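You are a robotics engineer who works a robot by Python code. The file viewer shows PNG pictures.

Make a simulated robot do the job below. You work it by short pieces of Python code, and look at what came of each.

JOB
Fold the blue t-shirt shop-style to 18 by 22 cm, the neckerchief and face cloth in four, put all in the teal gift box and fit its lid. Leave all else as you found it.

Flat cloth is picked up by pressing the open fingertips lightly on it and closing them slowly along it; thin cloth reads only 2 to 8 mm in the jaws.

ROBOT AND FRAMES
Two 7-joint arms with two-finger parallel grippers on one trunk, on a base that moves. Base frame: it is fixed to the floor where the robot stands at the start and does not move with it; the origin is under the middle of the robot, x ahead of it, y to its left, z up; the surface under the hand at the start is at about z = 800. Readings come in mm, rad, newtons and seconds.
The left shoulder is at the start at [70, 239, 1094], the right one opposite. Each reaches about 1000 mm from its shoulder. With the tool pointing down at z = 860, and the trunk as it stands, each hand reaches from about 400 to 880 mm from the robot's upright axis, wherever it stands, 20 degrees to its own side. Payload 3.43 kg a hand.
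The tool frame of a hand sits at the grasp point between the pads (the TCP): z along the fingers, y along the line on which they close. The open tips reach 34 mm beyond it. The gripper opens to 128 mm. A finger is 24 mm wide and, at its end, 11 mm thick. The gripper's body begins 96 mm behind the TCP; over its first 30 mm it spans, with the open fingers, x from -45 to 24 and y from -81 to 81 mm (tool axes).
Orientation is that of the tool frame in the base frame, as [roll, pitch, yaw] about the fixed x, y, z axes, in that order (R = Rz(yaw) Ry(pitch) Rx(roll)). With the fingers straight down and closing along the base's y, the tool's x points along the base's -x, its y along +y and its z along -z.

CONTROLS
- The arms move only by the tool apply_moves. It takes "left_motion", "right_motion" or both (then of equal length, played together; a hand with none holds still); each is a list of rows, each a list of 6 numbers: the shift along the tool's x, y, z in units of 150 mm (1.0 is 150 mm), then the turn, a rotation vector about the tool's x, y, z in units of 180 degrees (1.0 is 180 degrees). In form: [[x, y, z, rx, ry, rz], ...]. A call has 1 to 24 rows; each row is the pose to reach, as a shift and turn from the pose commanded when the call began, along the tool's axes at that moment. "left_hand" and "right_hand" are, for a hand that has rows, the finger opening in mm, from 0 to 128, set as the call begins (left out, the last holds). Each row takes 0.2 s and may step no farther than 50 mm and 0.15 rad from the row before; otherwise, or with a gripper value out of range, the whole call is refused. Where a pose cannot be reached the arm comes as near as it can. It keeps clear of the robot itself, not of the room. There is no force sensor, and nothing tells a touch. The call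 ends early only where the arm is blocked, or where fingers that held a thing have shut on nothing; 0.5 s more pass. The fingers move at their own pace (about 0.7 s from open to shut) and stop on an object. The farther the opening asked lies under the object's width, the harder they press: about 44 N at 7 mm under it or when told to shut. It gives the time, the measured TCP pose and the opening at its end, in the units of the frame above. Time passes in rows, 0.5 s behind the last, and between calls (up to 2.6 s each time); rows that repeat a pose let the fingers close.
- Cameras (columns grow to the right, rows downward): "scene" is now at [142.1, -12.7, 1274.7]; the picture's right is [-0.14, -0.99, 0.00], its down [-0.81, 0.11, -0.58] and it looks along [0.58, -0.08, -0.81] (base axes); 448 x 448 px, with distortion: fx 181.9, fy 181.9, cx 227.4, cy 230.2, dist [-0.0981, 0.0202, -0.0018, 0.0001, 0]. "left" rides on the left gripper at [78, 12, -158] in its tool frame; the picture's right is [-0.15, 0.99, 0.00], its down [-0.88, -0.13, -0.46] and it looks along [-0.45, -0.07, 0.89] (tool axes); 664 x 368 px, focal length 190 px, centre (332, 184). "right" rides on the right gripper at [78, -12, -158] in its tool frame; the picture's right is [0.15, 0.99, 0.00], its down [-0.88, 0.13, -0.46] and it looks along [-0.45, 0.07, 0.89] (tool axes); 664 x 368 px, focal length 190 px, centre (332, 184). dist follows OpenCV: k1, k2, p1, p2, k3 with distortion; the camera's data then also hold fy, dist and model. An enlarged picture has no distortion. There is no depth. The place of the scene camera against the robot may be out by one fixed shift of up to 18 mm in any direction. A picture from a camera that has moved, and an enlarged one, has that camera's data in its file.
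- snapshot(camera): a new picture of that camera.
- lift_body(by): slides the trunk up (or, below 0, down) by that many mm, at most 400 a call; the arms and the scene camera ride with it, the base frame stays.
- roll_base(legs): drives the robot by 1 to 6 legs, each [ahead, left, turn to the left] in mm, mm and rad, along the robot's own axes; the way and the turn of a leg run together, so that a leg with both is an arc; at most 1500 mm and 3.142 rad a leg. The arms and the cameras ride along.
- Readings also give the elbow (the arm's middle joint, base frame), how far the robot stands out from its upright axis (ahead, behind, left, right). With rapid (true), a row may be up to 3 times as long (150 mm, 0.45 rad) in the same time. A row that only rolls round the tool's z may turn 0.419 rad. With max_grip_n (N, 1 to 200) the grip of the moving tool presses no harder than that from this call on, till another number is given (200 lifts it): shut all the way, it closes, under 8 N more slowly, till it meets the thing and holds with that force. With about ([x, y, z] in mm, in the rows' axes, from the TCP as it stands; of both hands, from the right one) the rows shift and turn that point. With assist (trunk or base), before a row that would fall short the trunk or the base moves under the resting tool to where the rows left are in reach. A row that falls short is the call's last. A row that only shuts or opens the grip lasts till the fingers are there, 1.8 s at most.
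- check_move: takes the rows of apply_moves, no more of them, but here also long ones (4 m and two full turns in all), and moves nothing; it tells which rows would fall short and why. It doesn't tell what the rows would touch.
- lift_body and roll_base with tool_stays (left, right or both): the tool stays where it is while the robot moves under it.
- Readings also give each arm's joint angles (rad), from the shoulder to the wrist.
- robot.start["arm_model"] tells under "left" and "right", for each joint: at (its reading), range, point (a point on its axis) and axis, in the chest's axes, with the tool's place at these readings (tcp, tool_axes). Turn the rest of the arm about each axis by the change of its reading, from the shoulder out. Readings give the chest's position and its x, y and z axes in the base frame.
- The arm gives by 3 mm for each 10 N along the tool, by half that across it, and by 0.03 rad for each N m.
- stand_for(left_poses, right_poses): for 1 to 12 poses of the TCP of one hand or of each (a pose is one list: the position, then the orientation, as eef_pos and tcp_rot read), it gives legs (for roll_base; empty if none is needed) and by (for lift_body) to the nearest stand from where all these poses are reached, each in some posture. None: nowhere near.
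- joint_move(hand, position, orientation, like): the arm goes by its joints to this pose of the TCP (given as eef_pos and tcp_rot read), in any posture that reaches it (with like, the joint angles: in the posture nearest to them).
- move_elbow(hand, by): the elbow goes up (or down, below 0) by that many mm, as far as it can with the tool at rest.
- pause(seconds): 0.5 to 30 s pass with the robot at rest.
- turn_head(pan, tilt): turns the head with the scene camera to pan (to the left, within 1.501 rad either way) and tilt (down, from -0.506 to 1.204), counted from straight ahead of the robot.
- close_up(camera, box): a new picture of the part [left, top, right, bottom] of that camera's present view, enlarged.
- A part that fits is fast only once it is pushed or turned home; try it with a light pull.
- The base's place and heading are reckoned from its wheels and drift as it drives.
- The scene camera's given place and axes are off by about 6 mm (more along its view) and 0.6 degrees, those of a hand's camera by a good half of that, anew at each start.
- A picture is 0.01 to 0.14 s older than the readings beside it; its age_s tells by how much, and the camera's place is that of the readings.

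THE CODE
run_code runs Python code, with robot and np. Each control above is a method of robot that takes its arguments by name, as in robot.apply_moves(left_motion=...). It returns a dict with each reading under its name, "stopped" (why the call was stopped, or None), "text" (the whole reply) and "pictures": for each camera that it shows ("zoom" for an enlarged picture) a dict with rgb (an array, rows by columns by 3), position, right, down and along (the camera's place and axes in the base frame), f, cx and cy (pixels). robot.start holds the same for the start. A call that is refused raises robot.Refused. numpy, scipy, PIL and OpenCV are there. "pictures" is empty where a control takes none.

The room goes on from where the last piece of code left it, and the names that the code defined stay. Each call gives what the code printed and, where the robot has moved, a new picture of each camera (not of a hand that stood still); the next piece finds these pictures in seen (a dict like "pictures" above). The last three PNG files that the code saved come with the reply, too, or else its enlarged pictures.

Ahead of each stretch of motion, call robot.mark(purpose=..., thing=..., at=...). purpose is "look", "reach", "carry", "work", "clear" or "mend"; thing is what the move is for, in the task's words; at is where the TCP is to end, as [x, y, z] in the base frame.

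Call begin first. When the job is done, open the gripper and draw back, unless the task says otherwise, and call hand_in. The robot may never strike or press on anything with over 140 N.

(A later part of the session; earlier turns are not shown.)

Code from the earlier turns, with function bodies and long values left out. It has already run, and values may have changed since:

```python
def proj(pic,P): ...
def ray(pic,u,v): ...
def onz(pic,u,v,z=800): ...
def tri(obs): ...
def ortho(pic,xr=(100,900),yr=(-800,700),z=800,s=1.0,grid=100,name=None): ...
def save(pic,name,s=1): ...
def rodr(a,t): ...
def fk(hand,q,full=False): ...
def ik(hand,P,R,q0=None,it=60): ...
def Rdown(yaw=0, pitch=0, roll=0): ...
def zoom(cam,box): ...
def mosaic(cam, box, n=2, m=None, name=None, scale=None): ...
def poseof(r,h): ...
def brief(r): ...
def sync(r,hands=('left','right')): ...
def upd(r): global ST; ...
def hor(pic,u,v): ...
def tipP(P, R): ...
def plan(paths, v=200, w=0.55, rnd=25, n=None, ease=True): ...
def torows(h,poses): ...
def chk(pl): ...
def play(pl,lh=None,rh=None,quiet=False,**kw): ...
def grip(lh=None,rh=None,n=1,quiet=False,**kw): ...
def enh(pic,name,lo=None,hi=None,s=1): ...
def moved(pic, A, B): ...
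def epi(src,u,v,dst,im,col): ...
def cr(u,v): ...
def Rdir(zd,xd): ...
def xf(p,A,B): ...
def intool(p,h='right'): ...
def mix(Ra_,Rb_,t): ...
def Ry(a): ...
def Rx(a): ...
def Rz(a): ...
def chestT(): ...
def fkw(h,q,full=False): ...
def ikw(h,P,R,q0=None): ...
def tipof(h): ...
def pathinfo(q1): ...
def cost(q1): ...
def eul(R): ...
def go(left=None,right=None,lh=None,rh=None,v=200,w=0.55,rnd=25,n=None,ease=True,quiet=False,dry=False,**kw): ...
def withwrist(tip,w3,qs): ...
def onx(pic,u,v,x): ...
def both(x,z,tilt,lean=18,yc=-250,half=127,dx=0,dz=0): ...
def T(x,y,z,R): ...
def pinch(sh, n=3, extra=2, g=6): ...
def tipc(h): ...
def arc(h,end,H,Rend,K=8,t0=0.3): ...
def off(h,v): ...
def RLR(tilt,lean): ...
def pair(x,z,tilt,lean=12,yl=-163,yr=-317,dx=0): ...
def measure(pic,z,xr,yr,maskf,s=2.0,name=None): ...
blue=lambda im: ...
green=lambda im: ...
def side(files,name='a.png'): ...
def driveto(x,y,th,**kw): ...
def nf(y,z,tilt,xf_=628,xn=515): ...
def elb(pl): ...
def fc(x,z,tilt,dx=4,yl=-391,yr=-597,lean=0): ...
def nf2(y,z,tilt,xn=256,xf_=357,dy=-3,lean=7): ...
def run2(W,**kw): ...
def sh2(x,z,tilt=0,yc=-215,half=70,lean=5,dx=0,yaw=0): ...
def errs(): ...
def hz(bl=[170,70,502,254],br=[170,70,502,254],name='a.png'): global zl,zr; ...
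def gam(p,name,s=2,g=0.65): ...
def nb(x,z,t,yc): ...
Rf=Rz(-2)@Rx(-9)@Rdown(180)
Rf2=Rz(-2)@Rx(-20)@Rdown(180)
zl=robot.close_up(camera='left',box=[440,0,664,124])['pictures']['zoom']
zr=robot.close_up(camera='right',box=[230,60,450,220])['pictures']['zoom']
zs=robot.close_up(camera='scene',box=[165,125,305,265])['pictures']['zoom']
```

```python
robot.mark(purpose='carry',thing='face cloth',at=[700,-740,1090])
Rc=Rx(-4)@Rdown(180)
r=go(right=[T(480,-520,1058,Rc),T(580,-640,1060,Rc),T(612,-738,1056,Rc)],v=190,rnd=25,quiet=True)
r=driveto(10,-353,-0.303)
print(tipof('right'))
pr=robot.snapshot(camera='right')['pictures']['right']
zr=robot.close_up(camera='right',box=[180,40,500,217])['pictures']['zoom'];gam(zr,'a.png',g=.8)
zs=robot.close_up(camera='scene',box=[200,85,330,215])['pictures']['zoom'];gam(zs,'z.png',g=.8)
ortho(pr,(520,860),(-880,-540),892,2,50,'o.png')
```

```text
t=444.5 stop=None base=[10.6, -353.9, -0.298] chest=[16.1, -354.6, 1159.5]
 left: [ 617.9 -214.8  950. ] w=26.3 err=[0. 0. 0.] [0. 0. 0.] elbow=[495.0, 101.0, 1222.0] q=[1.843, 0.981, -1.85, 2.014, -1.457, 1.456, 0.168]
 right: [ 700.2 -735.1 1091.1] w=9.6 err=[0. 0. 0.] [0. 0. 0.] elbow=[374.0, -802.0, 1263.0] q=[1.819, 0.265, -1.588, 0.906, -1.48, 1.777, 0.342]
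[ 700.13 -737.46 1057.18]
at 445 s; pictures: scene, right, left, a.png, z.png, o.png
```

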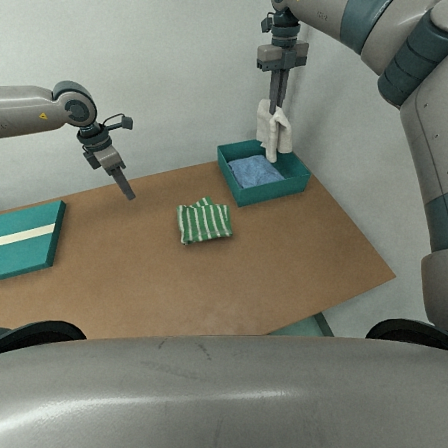

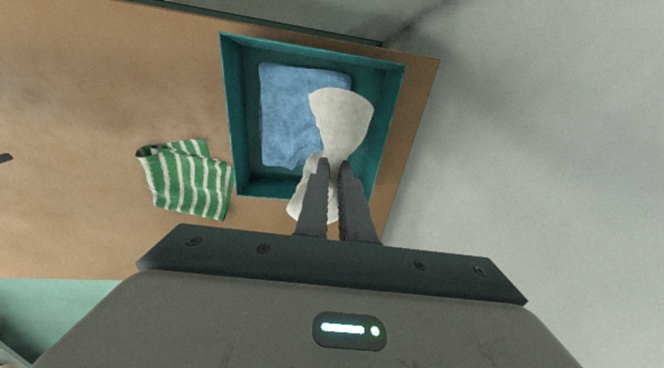

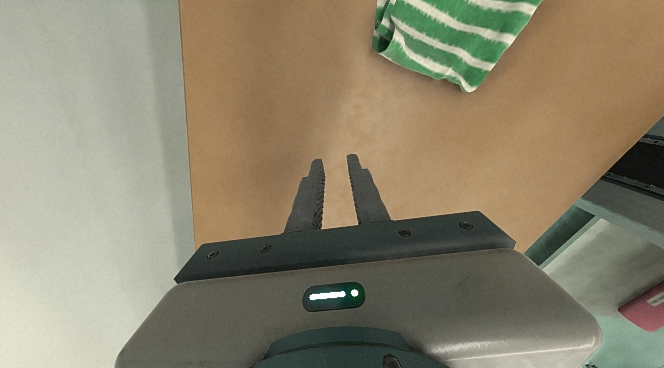

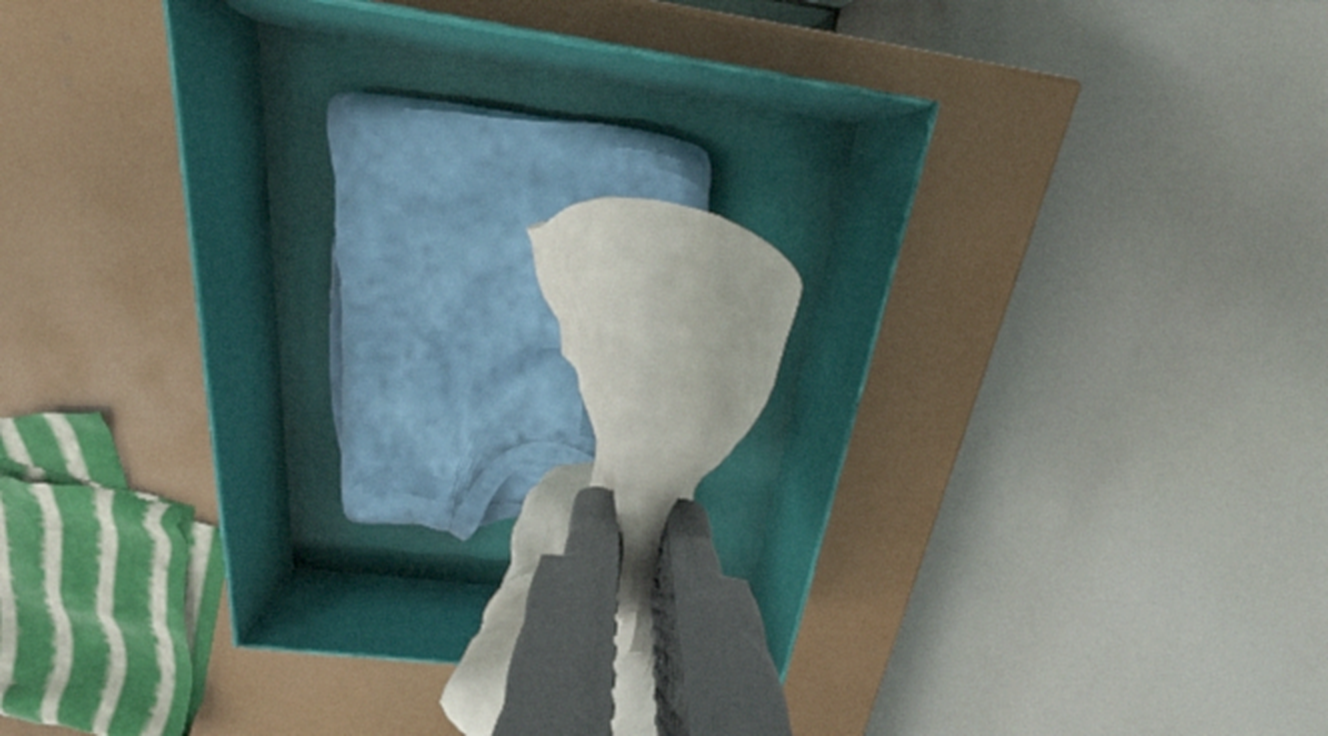

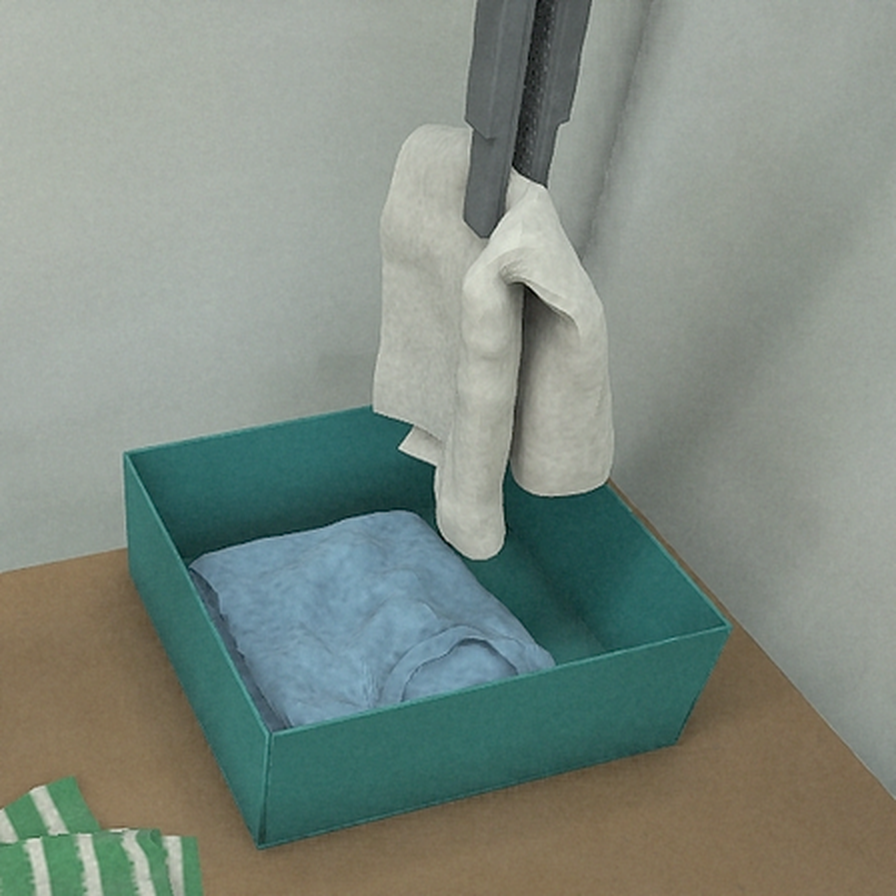

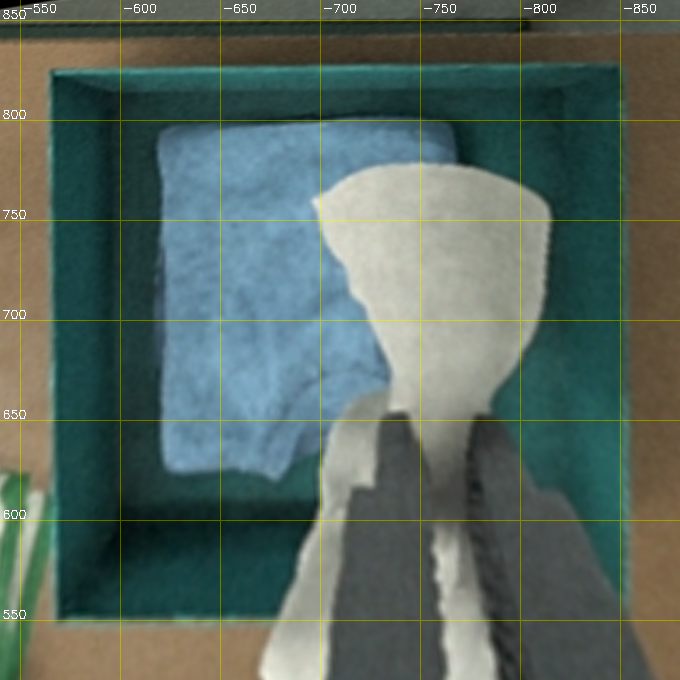

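```python
def f1(y,z,t,x=702):return T(x,y,z,Rx(t)@Rdown(180))
robot.mark(purpose='carry',thing='face cloth',at=[702,-625,878])
r=go(right=[f1(-770,985,-3),f1(-770,957,-3),f1(-716,946,-8),f1(-673,911,-14),f1(-647,872,-19),f1(-637,846,-20)],v=105,rnd=7);errs()
zr=robot.close_up(camera='right',box=[180,30,520,218])['pictures']['zoom'];gam(zr,'a.png',g=.8)
zs=robot.close_up(camera='scene',box=[210,120,315,225])['pictures']['zoom'];gam(zs,'z.png',g=.8)
```

```text
t=449.2 stop=None base=[10.5, -353.9, -0.298] chest=[16.9, -353.9, 1159.5]
 left: [ 618.5 -214.8  949.4] w=26.3 err=[ 0.6  0.  -0.6] [-0.  0. -0.] elbow=[495.0, 101.0, 1222.0] q=[1.843, 0.979, -1.85, 2.014, -1.457, 1.457, 0.169]
 right: [ 702.6 -625.6  877.9] w=9.6 err=[ 0.6 -0.2 -0. ] [-0. -0. -0.] elbow=[418.0, -728.0, 1159.0] q=[1.585, 0.07, -1.782, 1.063, -1.731, 1.613, 0.702]
left tip [ 618.4 -214.9  915.4] cmd [ 617.8 -214.9  916. ] rot err [-0.  0. -0.] w 26.3
right tip [ 702.7 -637.3  846. ] cmd [ 702. -637.  846.] rot err [-0. -0. -0.] w 9.6
at 449 s; pictures: scene, right, a.png, z.png
```

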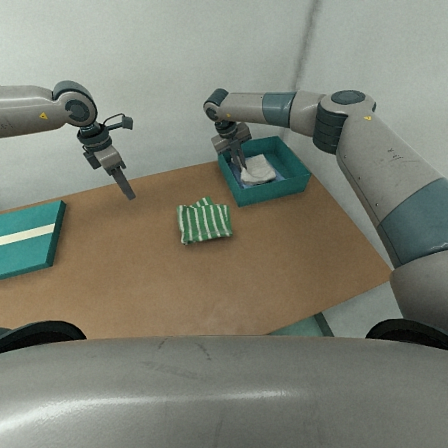

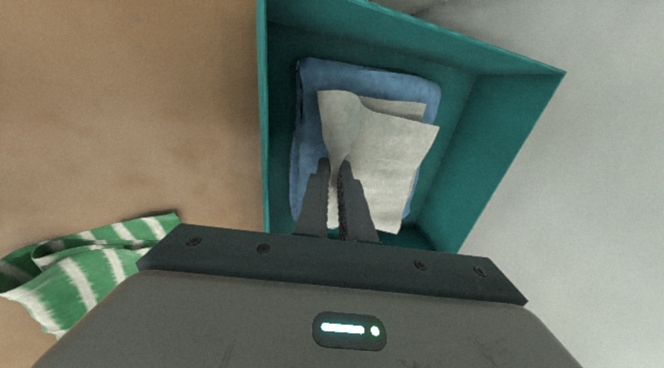

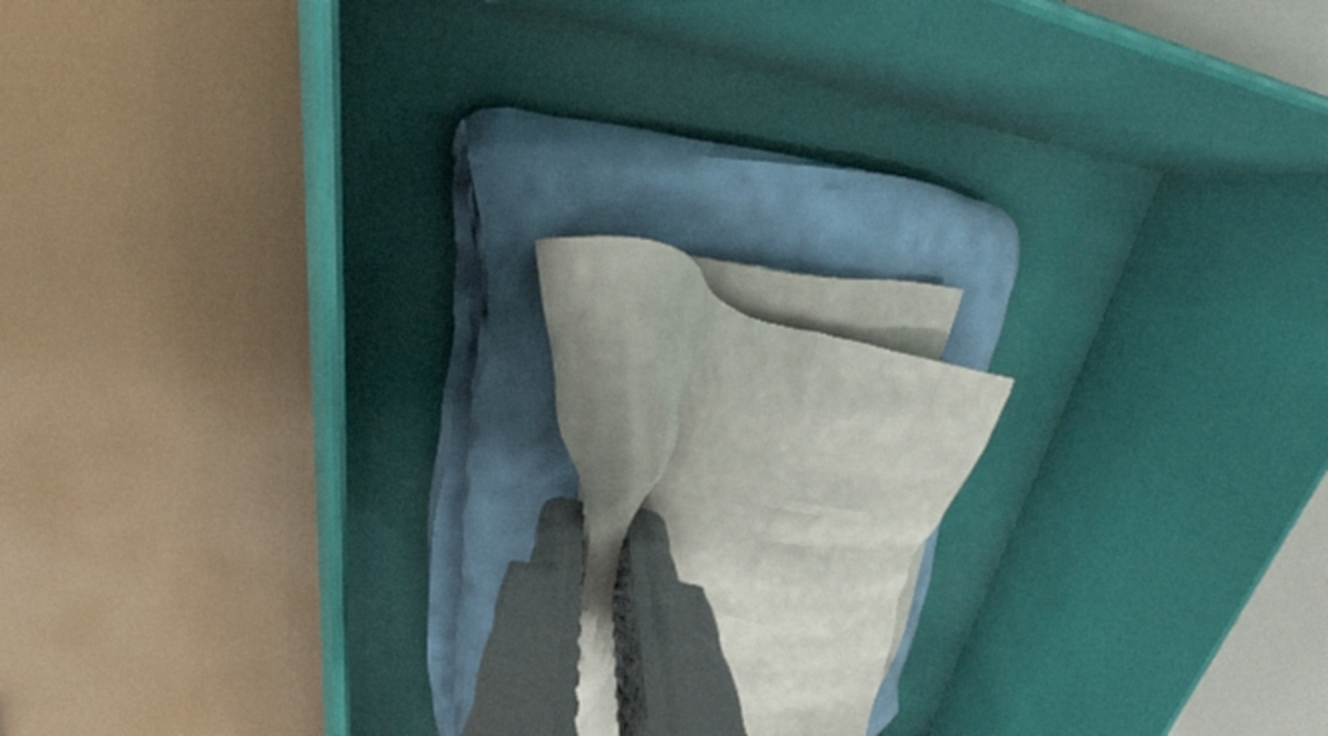

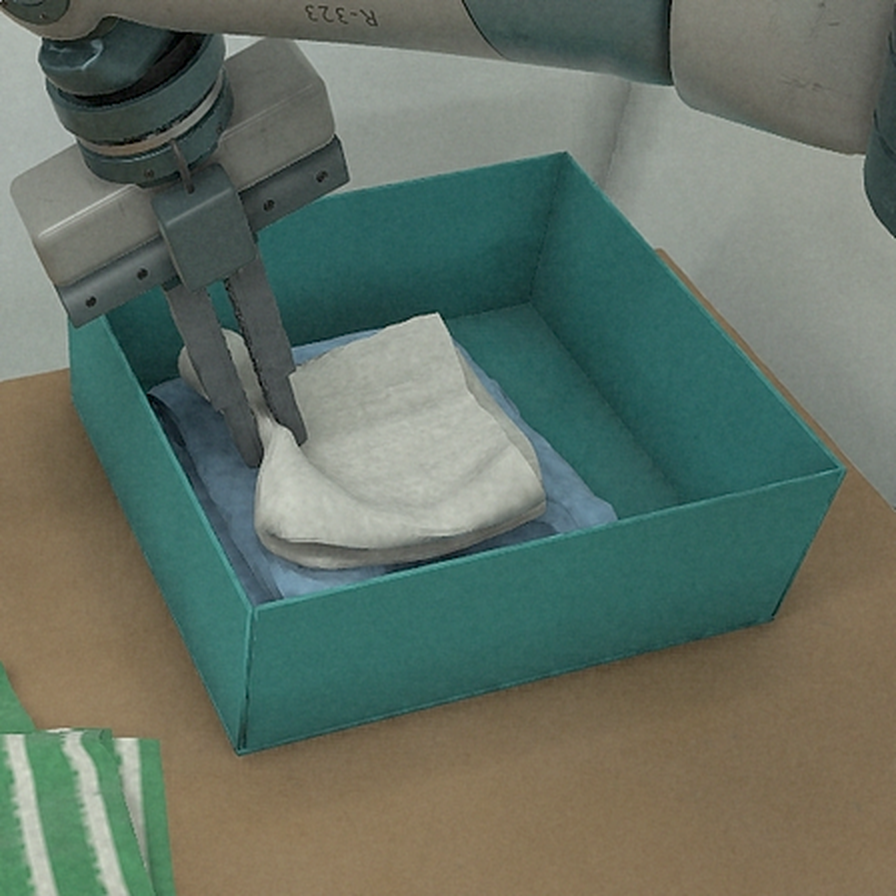

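```python
robot.mark(purpose='clear',thing='face cloth',at=[702,-600,950])
r=go(right=[f1(-635,846,-20)],n=2,rh=36,quiet=True)
r=go(right=[f1(-622,890,-18),f1(-612,935,-10)],left=[T(580,-218,915,Rdown(130)),T(540,-222,915,Rdown(145))],v=150,rnd=10,quiet=True)
zr=robot.close_up(camera='right',box=[220,50,520,216])['pictures']['zoom'];gam(zr,'a.png',g=.8)
zs=robot.close_up(camera='scene',box=[210,120,315,225])['pictures']['zoom'];gam(zs,'z.png',g=.8)
pr=robot.snapshot(camera='right')['pictures']['right']
white=lambda im:(im.min(2)>95)&(abs(im[...,0]-im[...,2])<25)
ortho(pr,(540,840),(-850,-570),850,2.2,50,'o.png')
```

```text
at 452 s; pictures: scene, right, left, a.png, z.png, o.png
```

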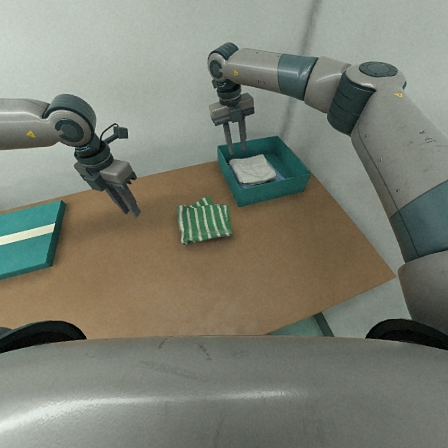

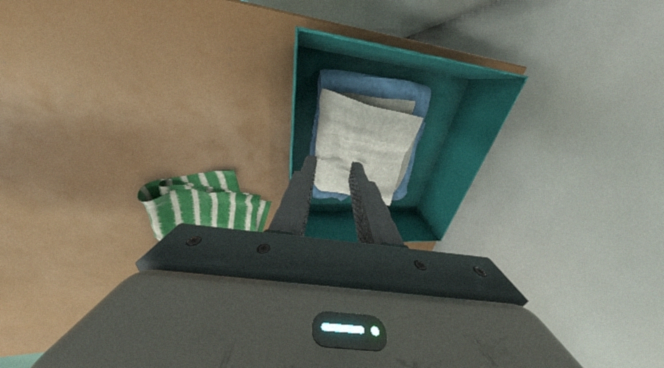

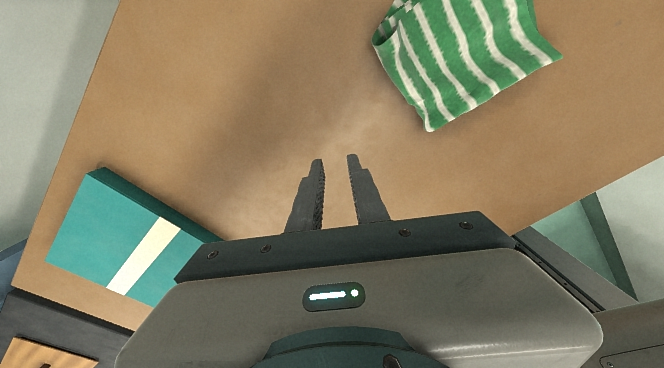

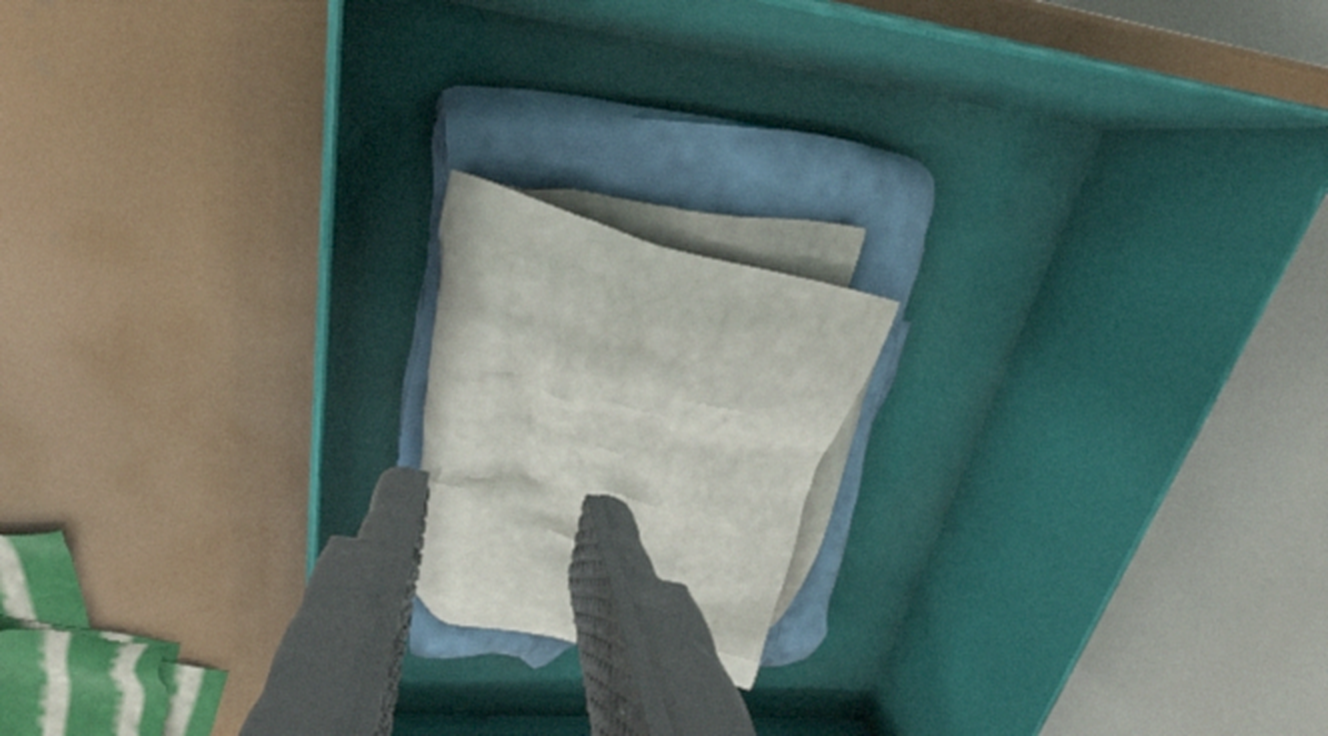

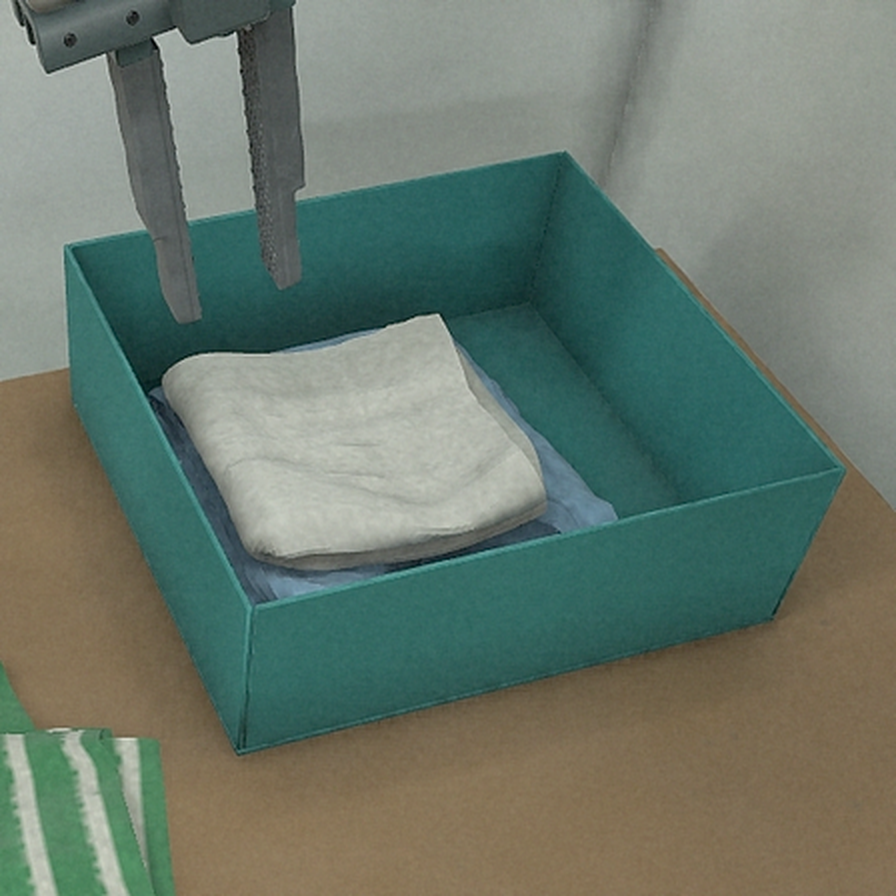

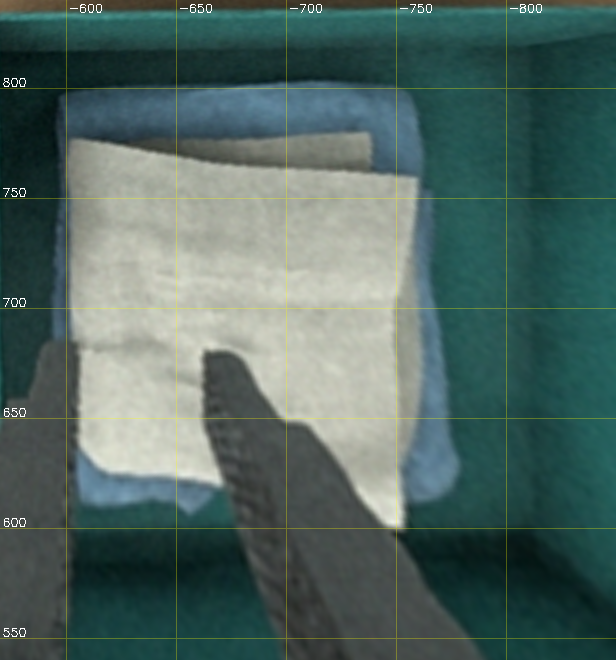

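```python
for n_,a,b in[('near-right',(752,688),(545,488)),('far-left',(452,172),(168,362)),('far-right',(898,300),(440,314))]:
    print(n_,tri([(zr,a[0]/2,a[1]/2),(zs,b[0]/2,b[1]/2)]))
zl=robot.close_up(camera='left',box=[340,0,600,144])['pictures']['zoom'];gam(zl,'a.png',g=.8)
zr2=robot.close_up(camera='right',box=[120,150,300,250])['pictures']['zoom'];gam(zr2,'b.png',g=.8)
zs2=robot.close_up(camera='scene',box=[165,180,245,260])['pictures']['zoom'];gam(zs2,'z.png',g=.8)
```

```text
near-right (array([ 613.48, -737.84,  869.43]), [2.5, 2.5])
far-left (array([ 776.36, -602.01,  851.69]), [0.2, 0.2])
far-right (array([ 760.47, -748.66,  861.82]), [1.9, 1.9])
at 452 s; pictures: a.png, b.png, z.png
```

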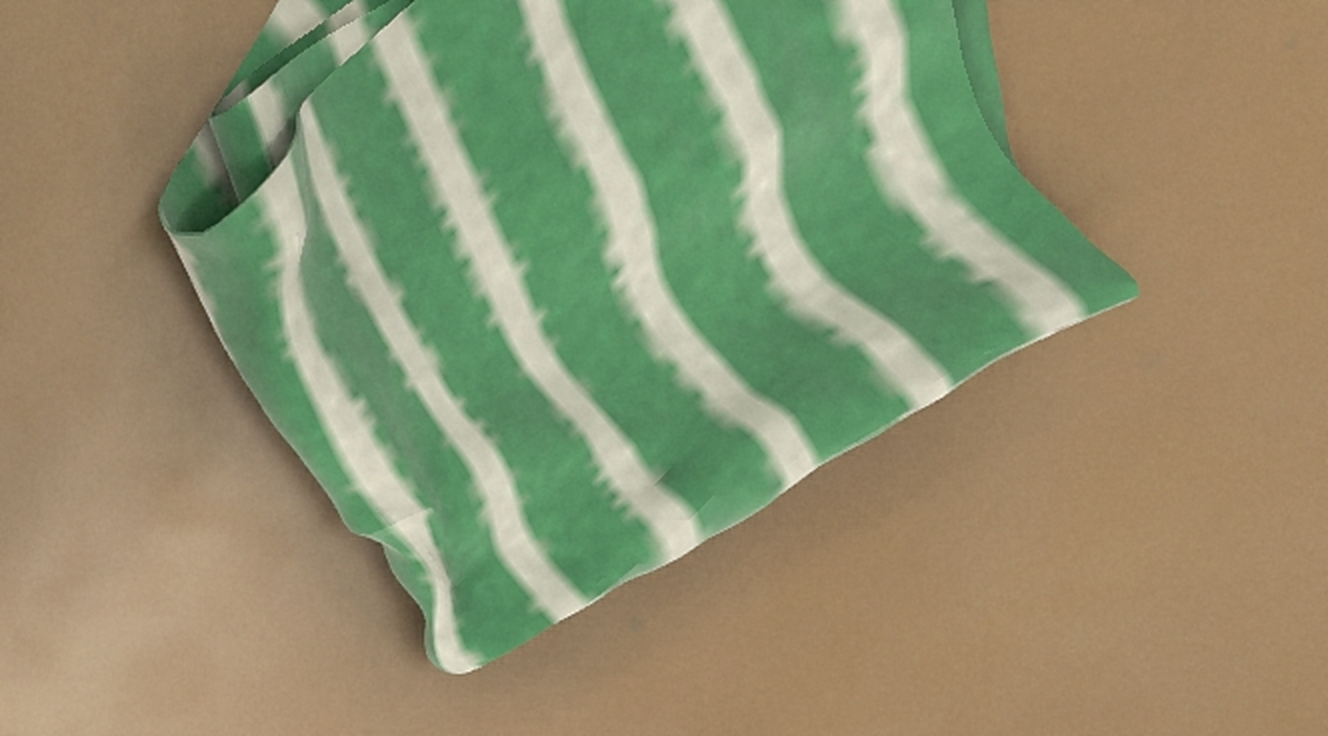

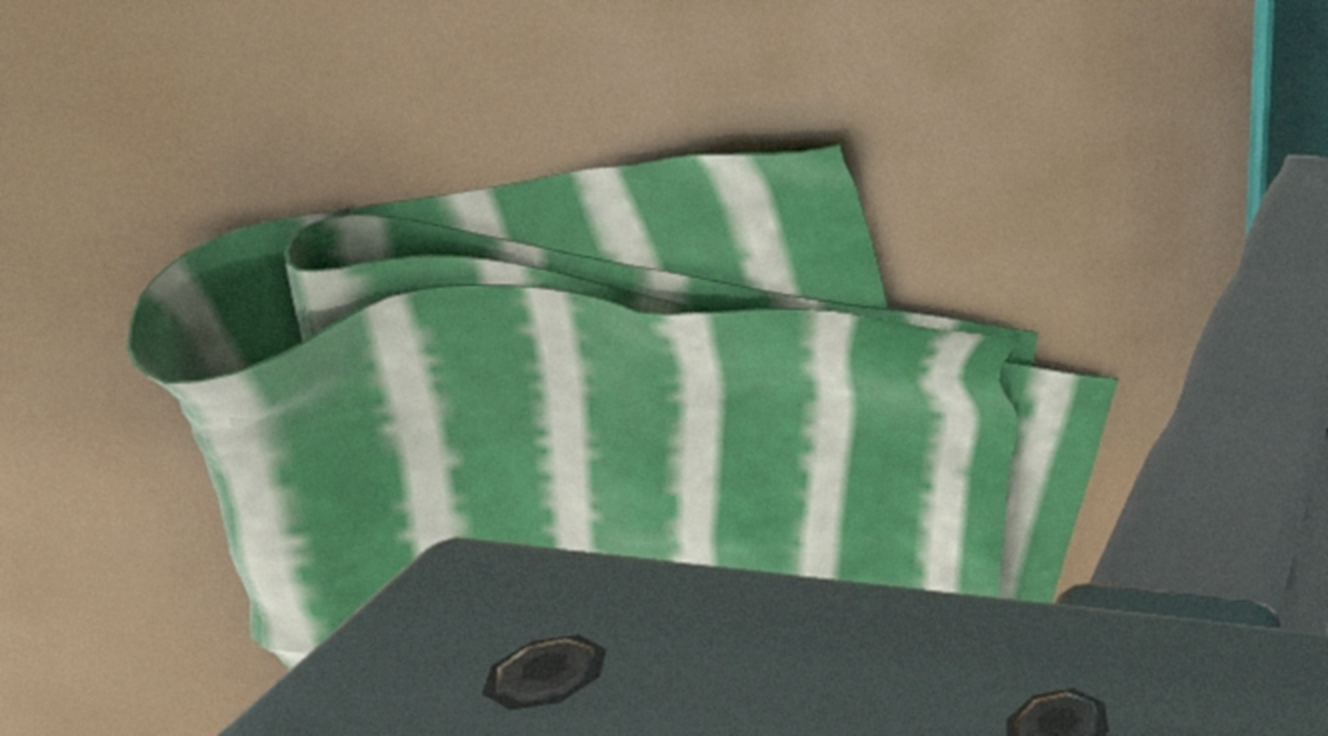

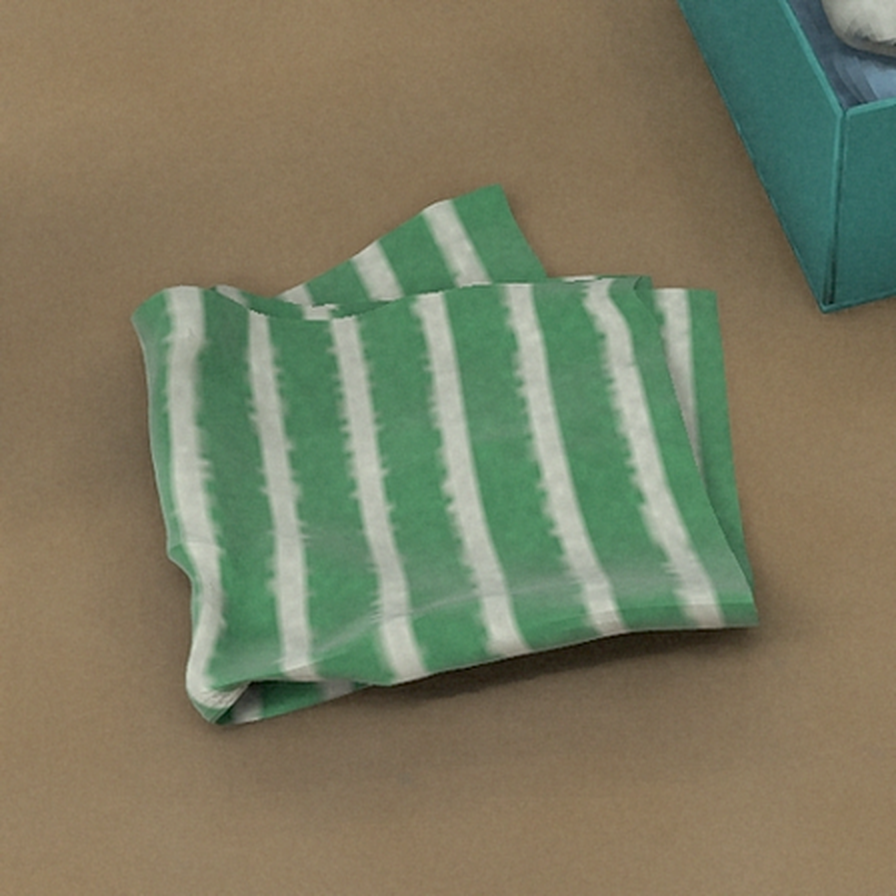

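```python
Rn=Rx(-4.2)@Rdown(180)
robot.mark(purpose='reach',thing='neckerchief',at=[535,-360,890])
r=go(right=[T(640,-520,935,Rx(-7)@Rdown(180)),T(545,-385,885,Rn),T(535,-362,858,Rn)],left=[T(540,-150,925,Rdown(130)),T(540,-70,940,Rdown(115)),T(540,-50,945,Rdown(110))],rh=54,rnd=20)
pr=robot.snapshot(camera='right')['pictures']['right']
zr=robot.close_up(camera='right',box=[230,50,500,250])['pictures']['zoom'];gam(zr,'a.png',g=.8)
ortho(zr,(420,680),(-560,-300),808,2.6,25,'o.png')
```

```text
t=455.6 stop=None base=[10.5, -353.8, -0.298] chest=[15.9, -352.5, 1159.6]
 left: [540.7 -49.8 978.9] w=26.3 err=[ 0.7  0.2 -0.1] [-0.  0.  0.] elbow=[352.0, 231.0, 1186.0] q=[1.962, 1.443, -1.815, 2.234, -1.445, 1.651, -0.127]
 right: [ 536.  -360.3  891.2] w=53.6 err=[ 1.  -0.8 -0.7] [-0.  0.  0.] elbow=[432.0, -667.0, 1153.0] q=[1.56, -0.077, -1.642, 1.592, -1.602, 1.569, 1.37]
at 456 s; pictures: scene, right, left, a.png, o.png
```

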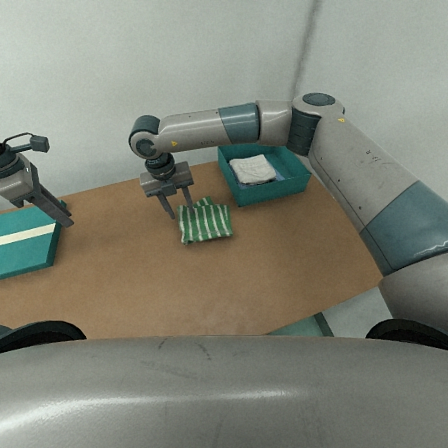

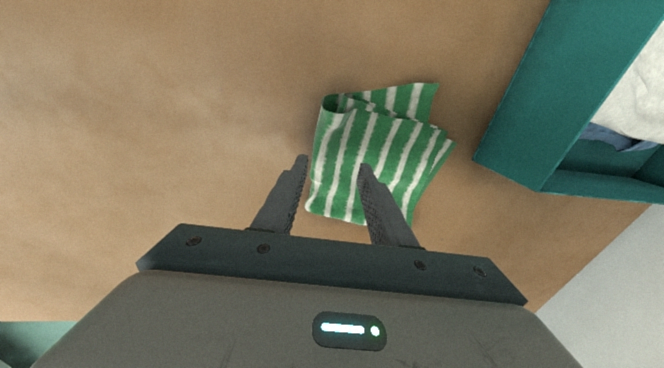

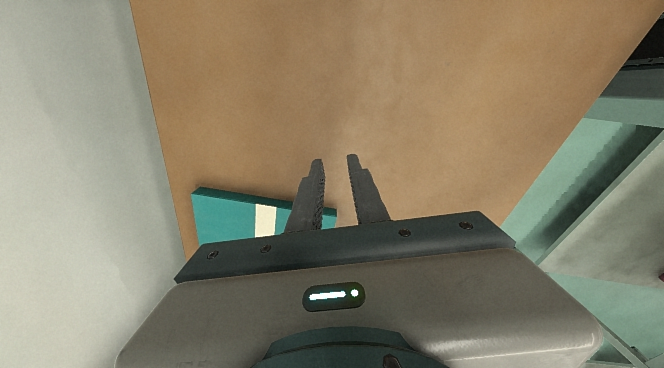

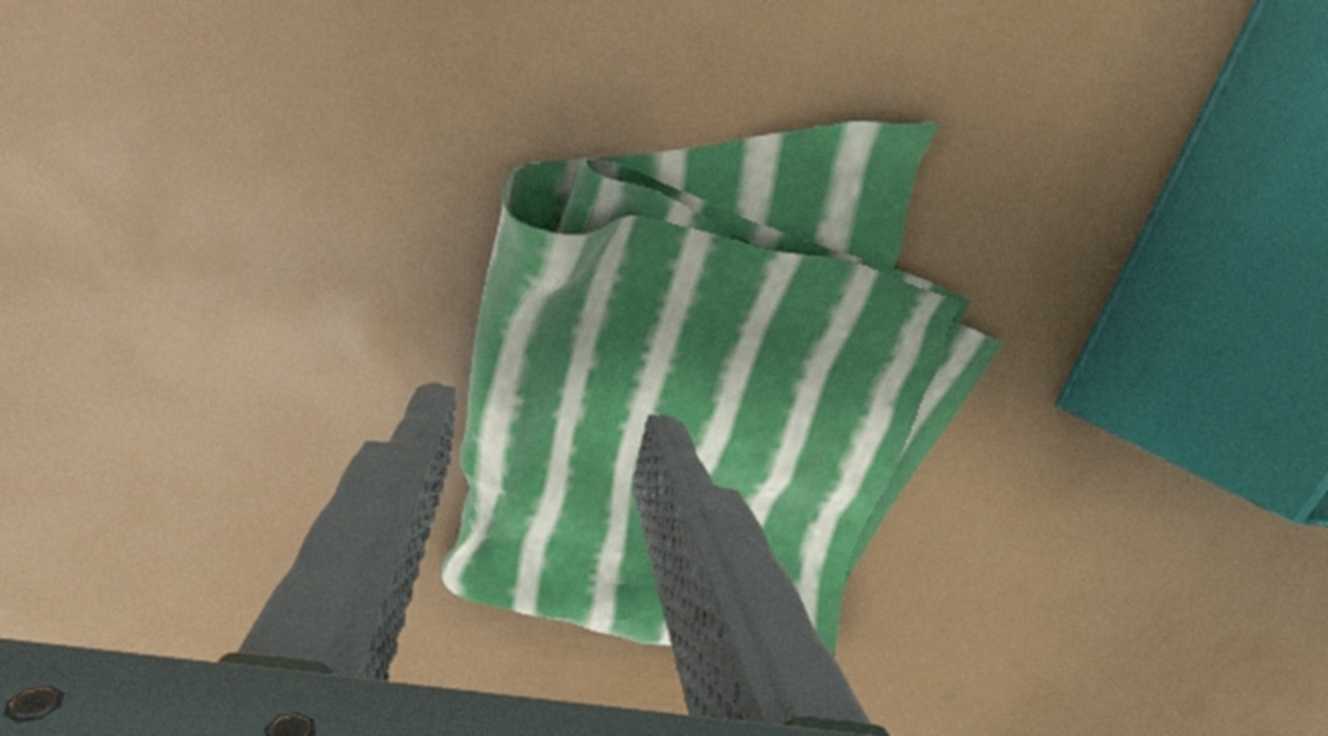

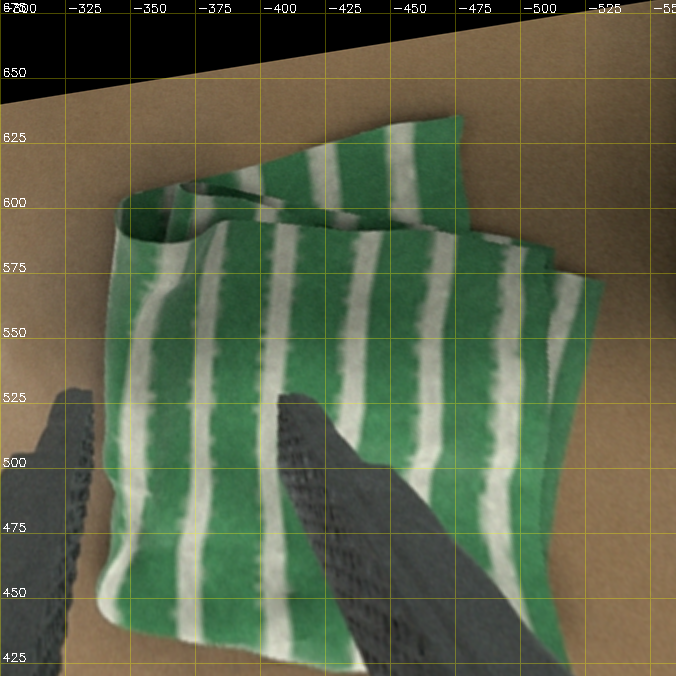

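```python
robot.mark(purpose='reach',thing='neckerchief',at=[528,-358,837])
r=go(right=[T(528,-360,835,Rn),T(528,-360,802.6,Rn)],v=55,rnd=4);errs()
robot.mark(purpose='work',thing='neckerchief',at=[528,-335,838])
r=go(right=[T(528,-347,803.0,Rx(-5)@Rdown(180))],n=2,ease=False,rh=26,max_grip_n=25);errs()
r=go(right=[T(528,-338,804.0,Rx(-12)@Rdown(180))],n=3,ease=False,rh=0,max_grip_n=20);errs()
zr=robot.close_up(camera='right',box=[230,50,500,250])['pictures']['zoom'];gam(zr,'a.png',g=.8)
zs=robot.close_up(camera='scene',box=[160,180,245,265])['pictures']['zoom'];gam(zs,'z.png',g=.8)
```

```text
t=457.5 stop=None base=[10.5, -353.9, -0.298] chest=[15.7, -352.6, 1159.6]
 left: [540.6 -49.9 979.1] w=26.3 err=[0.6 0.1 0.1] [-0. -0.  0.] elbow=[352.0, 231.0, 1186.0] q=[1.963, 1.443, -1.815, 2.234, -1.445, 1.651, -0.127]
 right: [ 528.6 -357.8  836.7] w=53.6 err=[ 0.6 -0.3  0.2] [-0. -0.  0.] elbow=[431.0, -664.0, 1120.0] q=[1.487, -0.084, -1.707, 1.592, -1.676, 1.513, 1.386]
left tip [540.6 -50.  945.1] cmd [540. -50. 945.] rot err [-0. -0.  0.] w 26.3
right tip [ 528.6 -360.3  802.8] cmd [ 528.  -360.   802.6] rot err [-0. -0.  0.] w 53.6
t=458.8 stop=None base=[10.5, -353.8, -0.298] chest=[15.8, -352.4, 1159.6]
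 left: [540.4 -49.8 978.9] w=26.3 err=[ 0.4  0.2 -0.1] [-0. -0.  0.] elbow=[352.0, 231.9, 1186.0] q=[1.962, 1.443, -1.815, 2.234, -1.445, 1.651, -0.126]
 right: [ 529.4 -344.3  836.6] w=25.5 err=[ 1.4 -0.3 -0.3] [-0.  0.  0.] elbow=[433.0, -646.0, 1120.0] q=[1.487, -0.124, -1.71, 1.553, -1.67, 1.527, 1.388]
left tip [540.4 -49.9 944.9] cmd [540. -50. 945.] rot err [-0. -0.  0.] w 26.3
right tip [ 529.3 -347.4  802.7] cmd [ 528. -347.  803.] rot err [-0.  0.  0.] w 25.5
t=460.1 stop=None base=[10.5, -353.9, -0.298] chest=[15.6, -352.2, 1159.7]
 left: [540.3 -49.9 979. ] w=26.3 err=[0.3 0.1 0. ] [-0. -0.  0.] elbow=[353.0, 231.0, 1186.0] q=[1.962, 1.442, -1.815, 2.234, -1.445, 1.651, -0.126]
 right: [ 529.  -331.3  838.1] w=2.6 err=[ 1.  -0.4  0.8] [-0. -0.  0.] elbow=[436.0, -605.0, 1129.0] q=[1.51, -0.222, -1.749, 1.47, -1.656, 1.607, 1.403]
left tip [540.3 -50.  945. ] cmd [540. -50. 945.] rot err [-0. -0.  0.] w 26.3
right tip [ 529.1 -338.4  804.9] cmd [ 528. -338.  804.] rot err [-0. -0.  0.] w 2.6
at 460 s; pictures: scene, right, a.png, z.png
```

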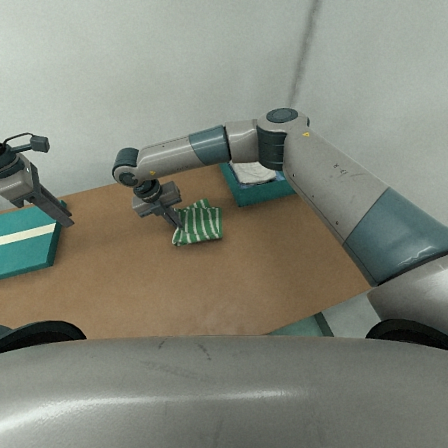

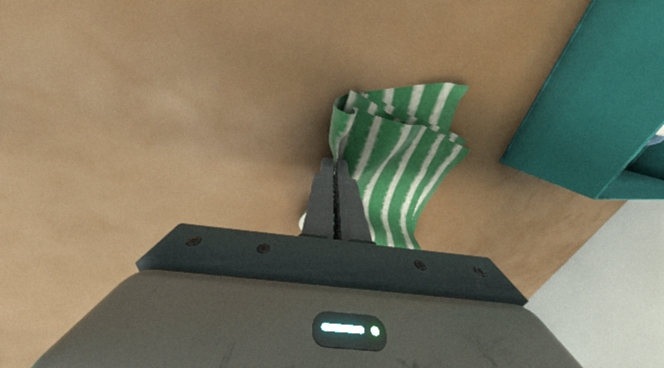

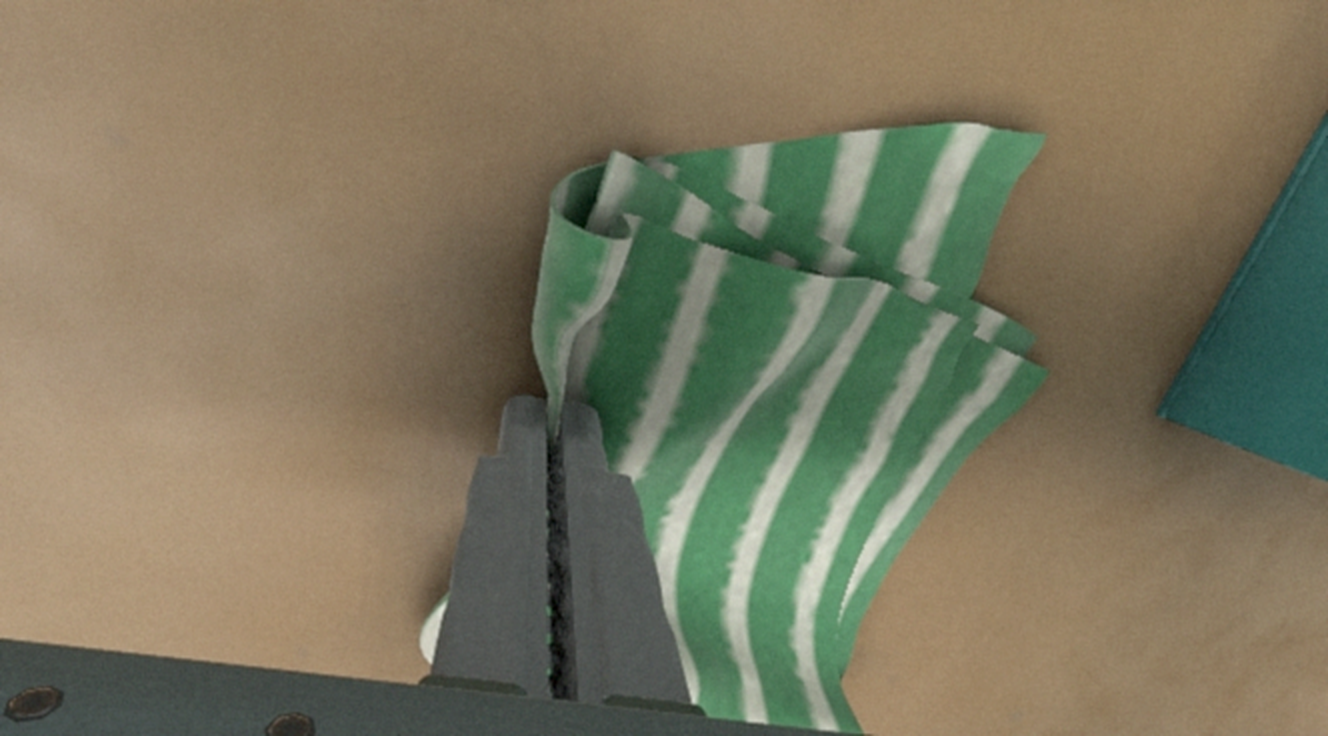

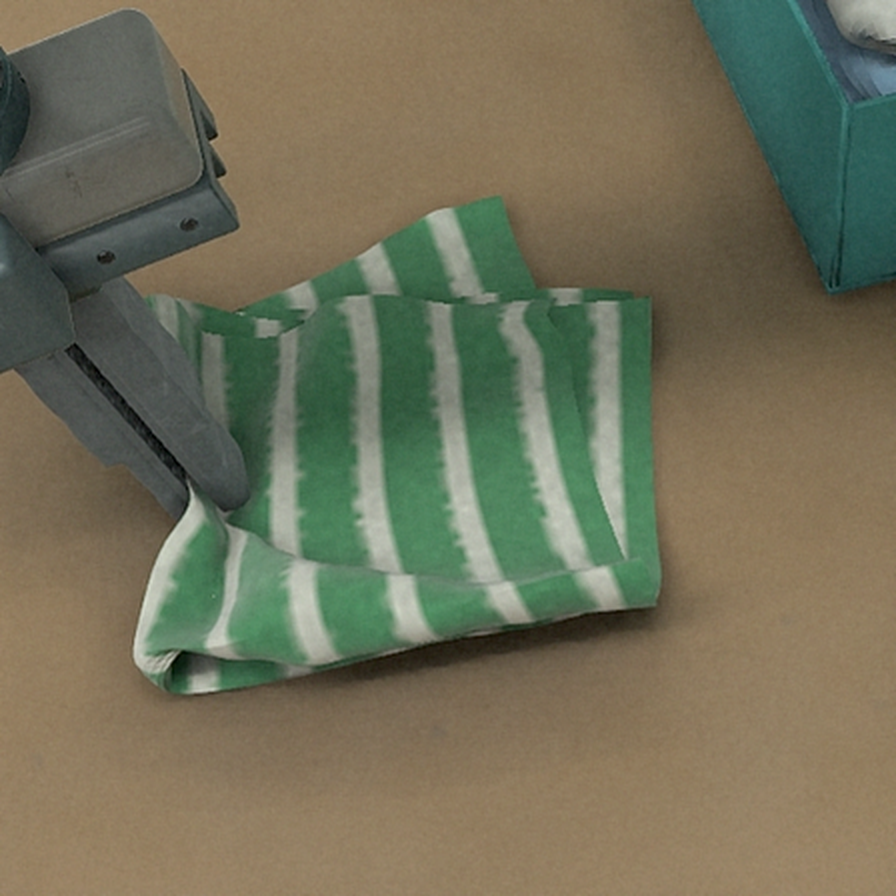

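```python
robot.mark(purpose='carry',thing='neckerchief',at=[528,-440,1015])
r=go(right=[T(528,-341,830,Rx(-12)@Rdown(180)),T(528,-400,915,Rx(-8)@Rdown(180)),T(528,-440,982,Rx(-3)@Rdown(180))],v=100,rnd=15);errs()
zr=robot.close_up(camera='right',box=[230,50,450,250])['pictures']['zoom'];gam(zr,'a.png',g=.8)
zs=robot.close_up(camera='scene',box=[160,140,255,235])['pictures']['zoom'];gam(zs,'z.png',g=.8)
pl_=robot.snapshot(camera='left')['pictures']['left'];print(proj(pl_,np.array([[528,-440,900.]])))
```

```text
t=463.4 stop=None base=[10.5, -353.8, -0.298] chest=[15.8, -353.0, 1159.6]
 left: [540.5 -49.8 978.9] w=26.3 err=[ 0.5  0.2 -0.1] [-0.  0.  0.] elbow=[352.0, 232.0, 1185.0] q=[1.962, 1.443, -1.815, 2.234, -1.447, 1.651, -0.129]
 right: [ 528.5 -438.2 1015.3] w=2.6 err=[ 0.5  0.  -0.7] [-0. -0.  0.] elbow=[408.0, -744.0, 1224.0] q=[1.714, 0.112, -1.491, 1.717, -1.433, 1.693, 1.312]
left tip [540.5 -49.9 944.9] cmd [540. -50. 945.] rot err [-0.  0.  0.] w 26.3
right tip [ 528.5 -440.   981.3] cmd [ 528. -440.  982.] rot err [-0. -0.  0.] w 2.6
[[ 564.95 -760.6 ]]
at 465 s; pictures: scene, right, a.png, z.png
```

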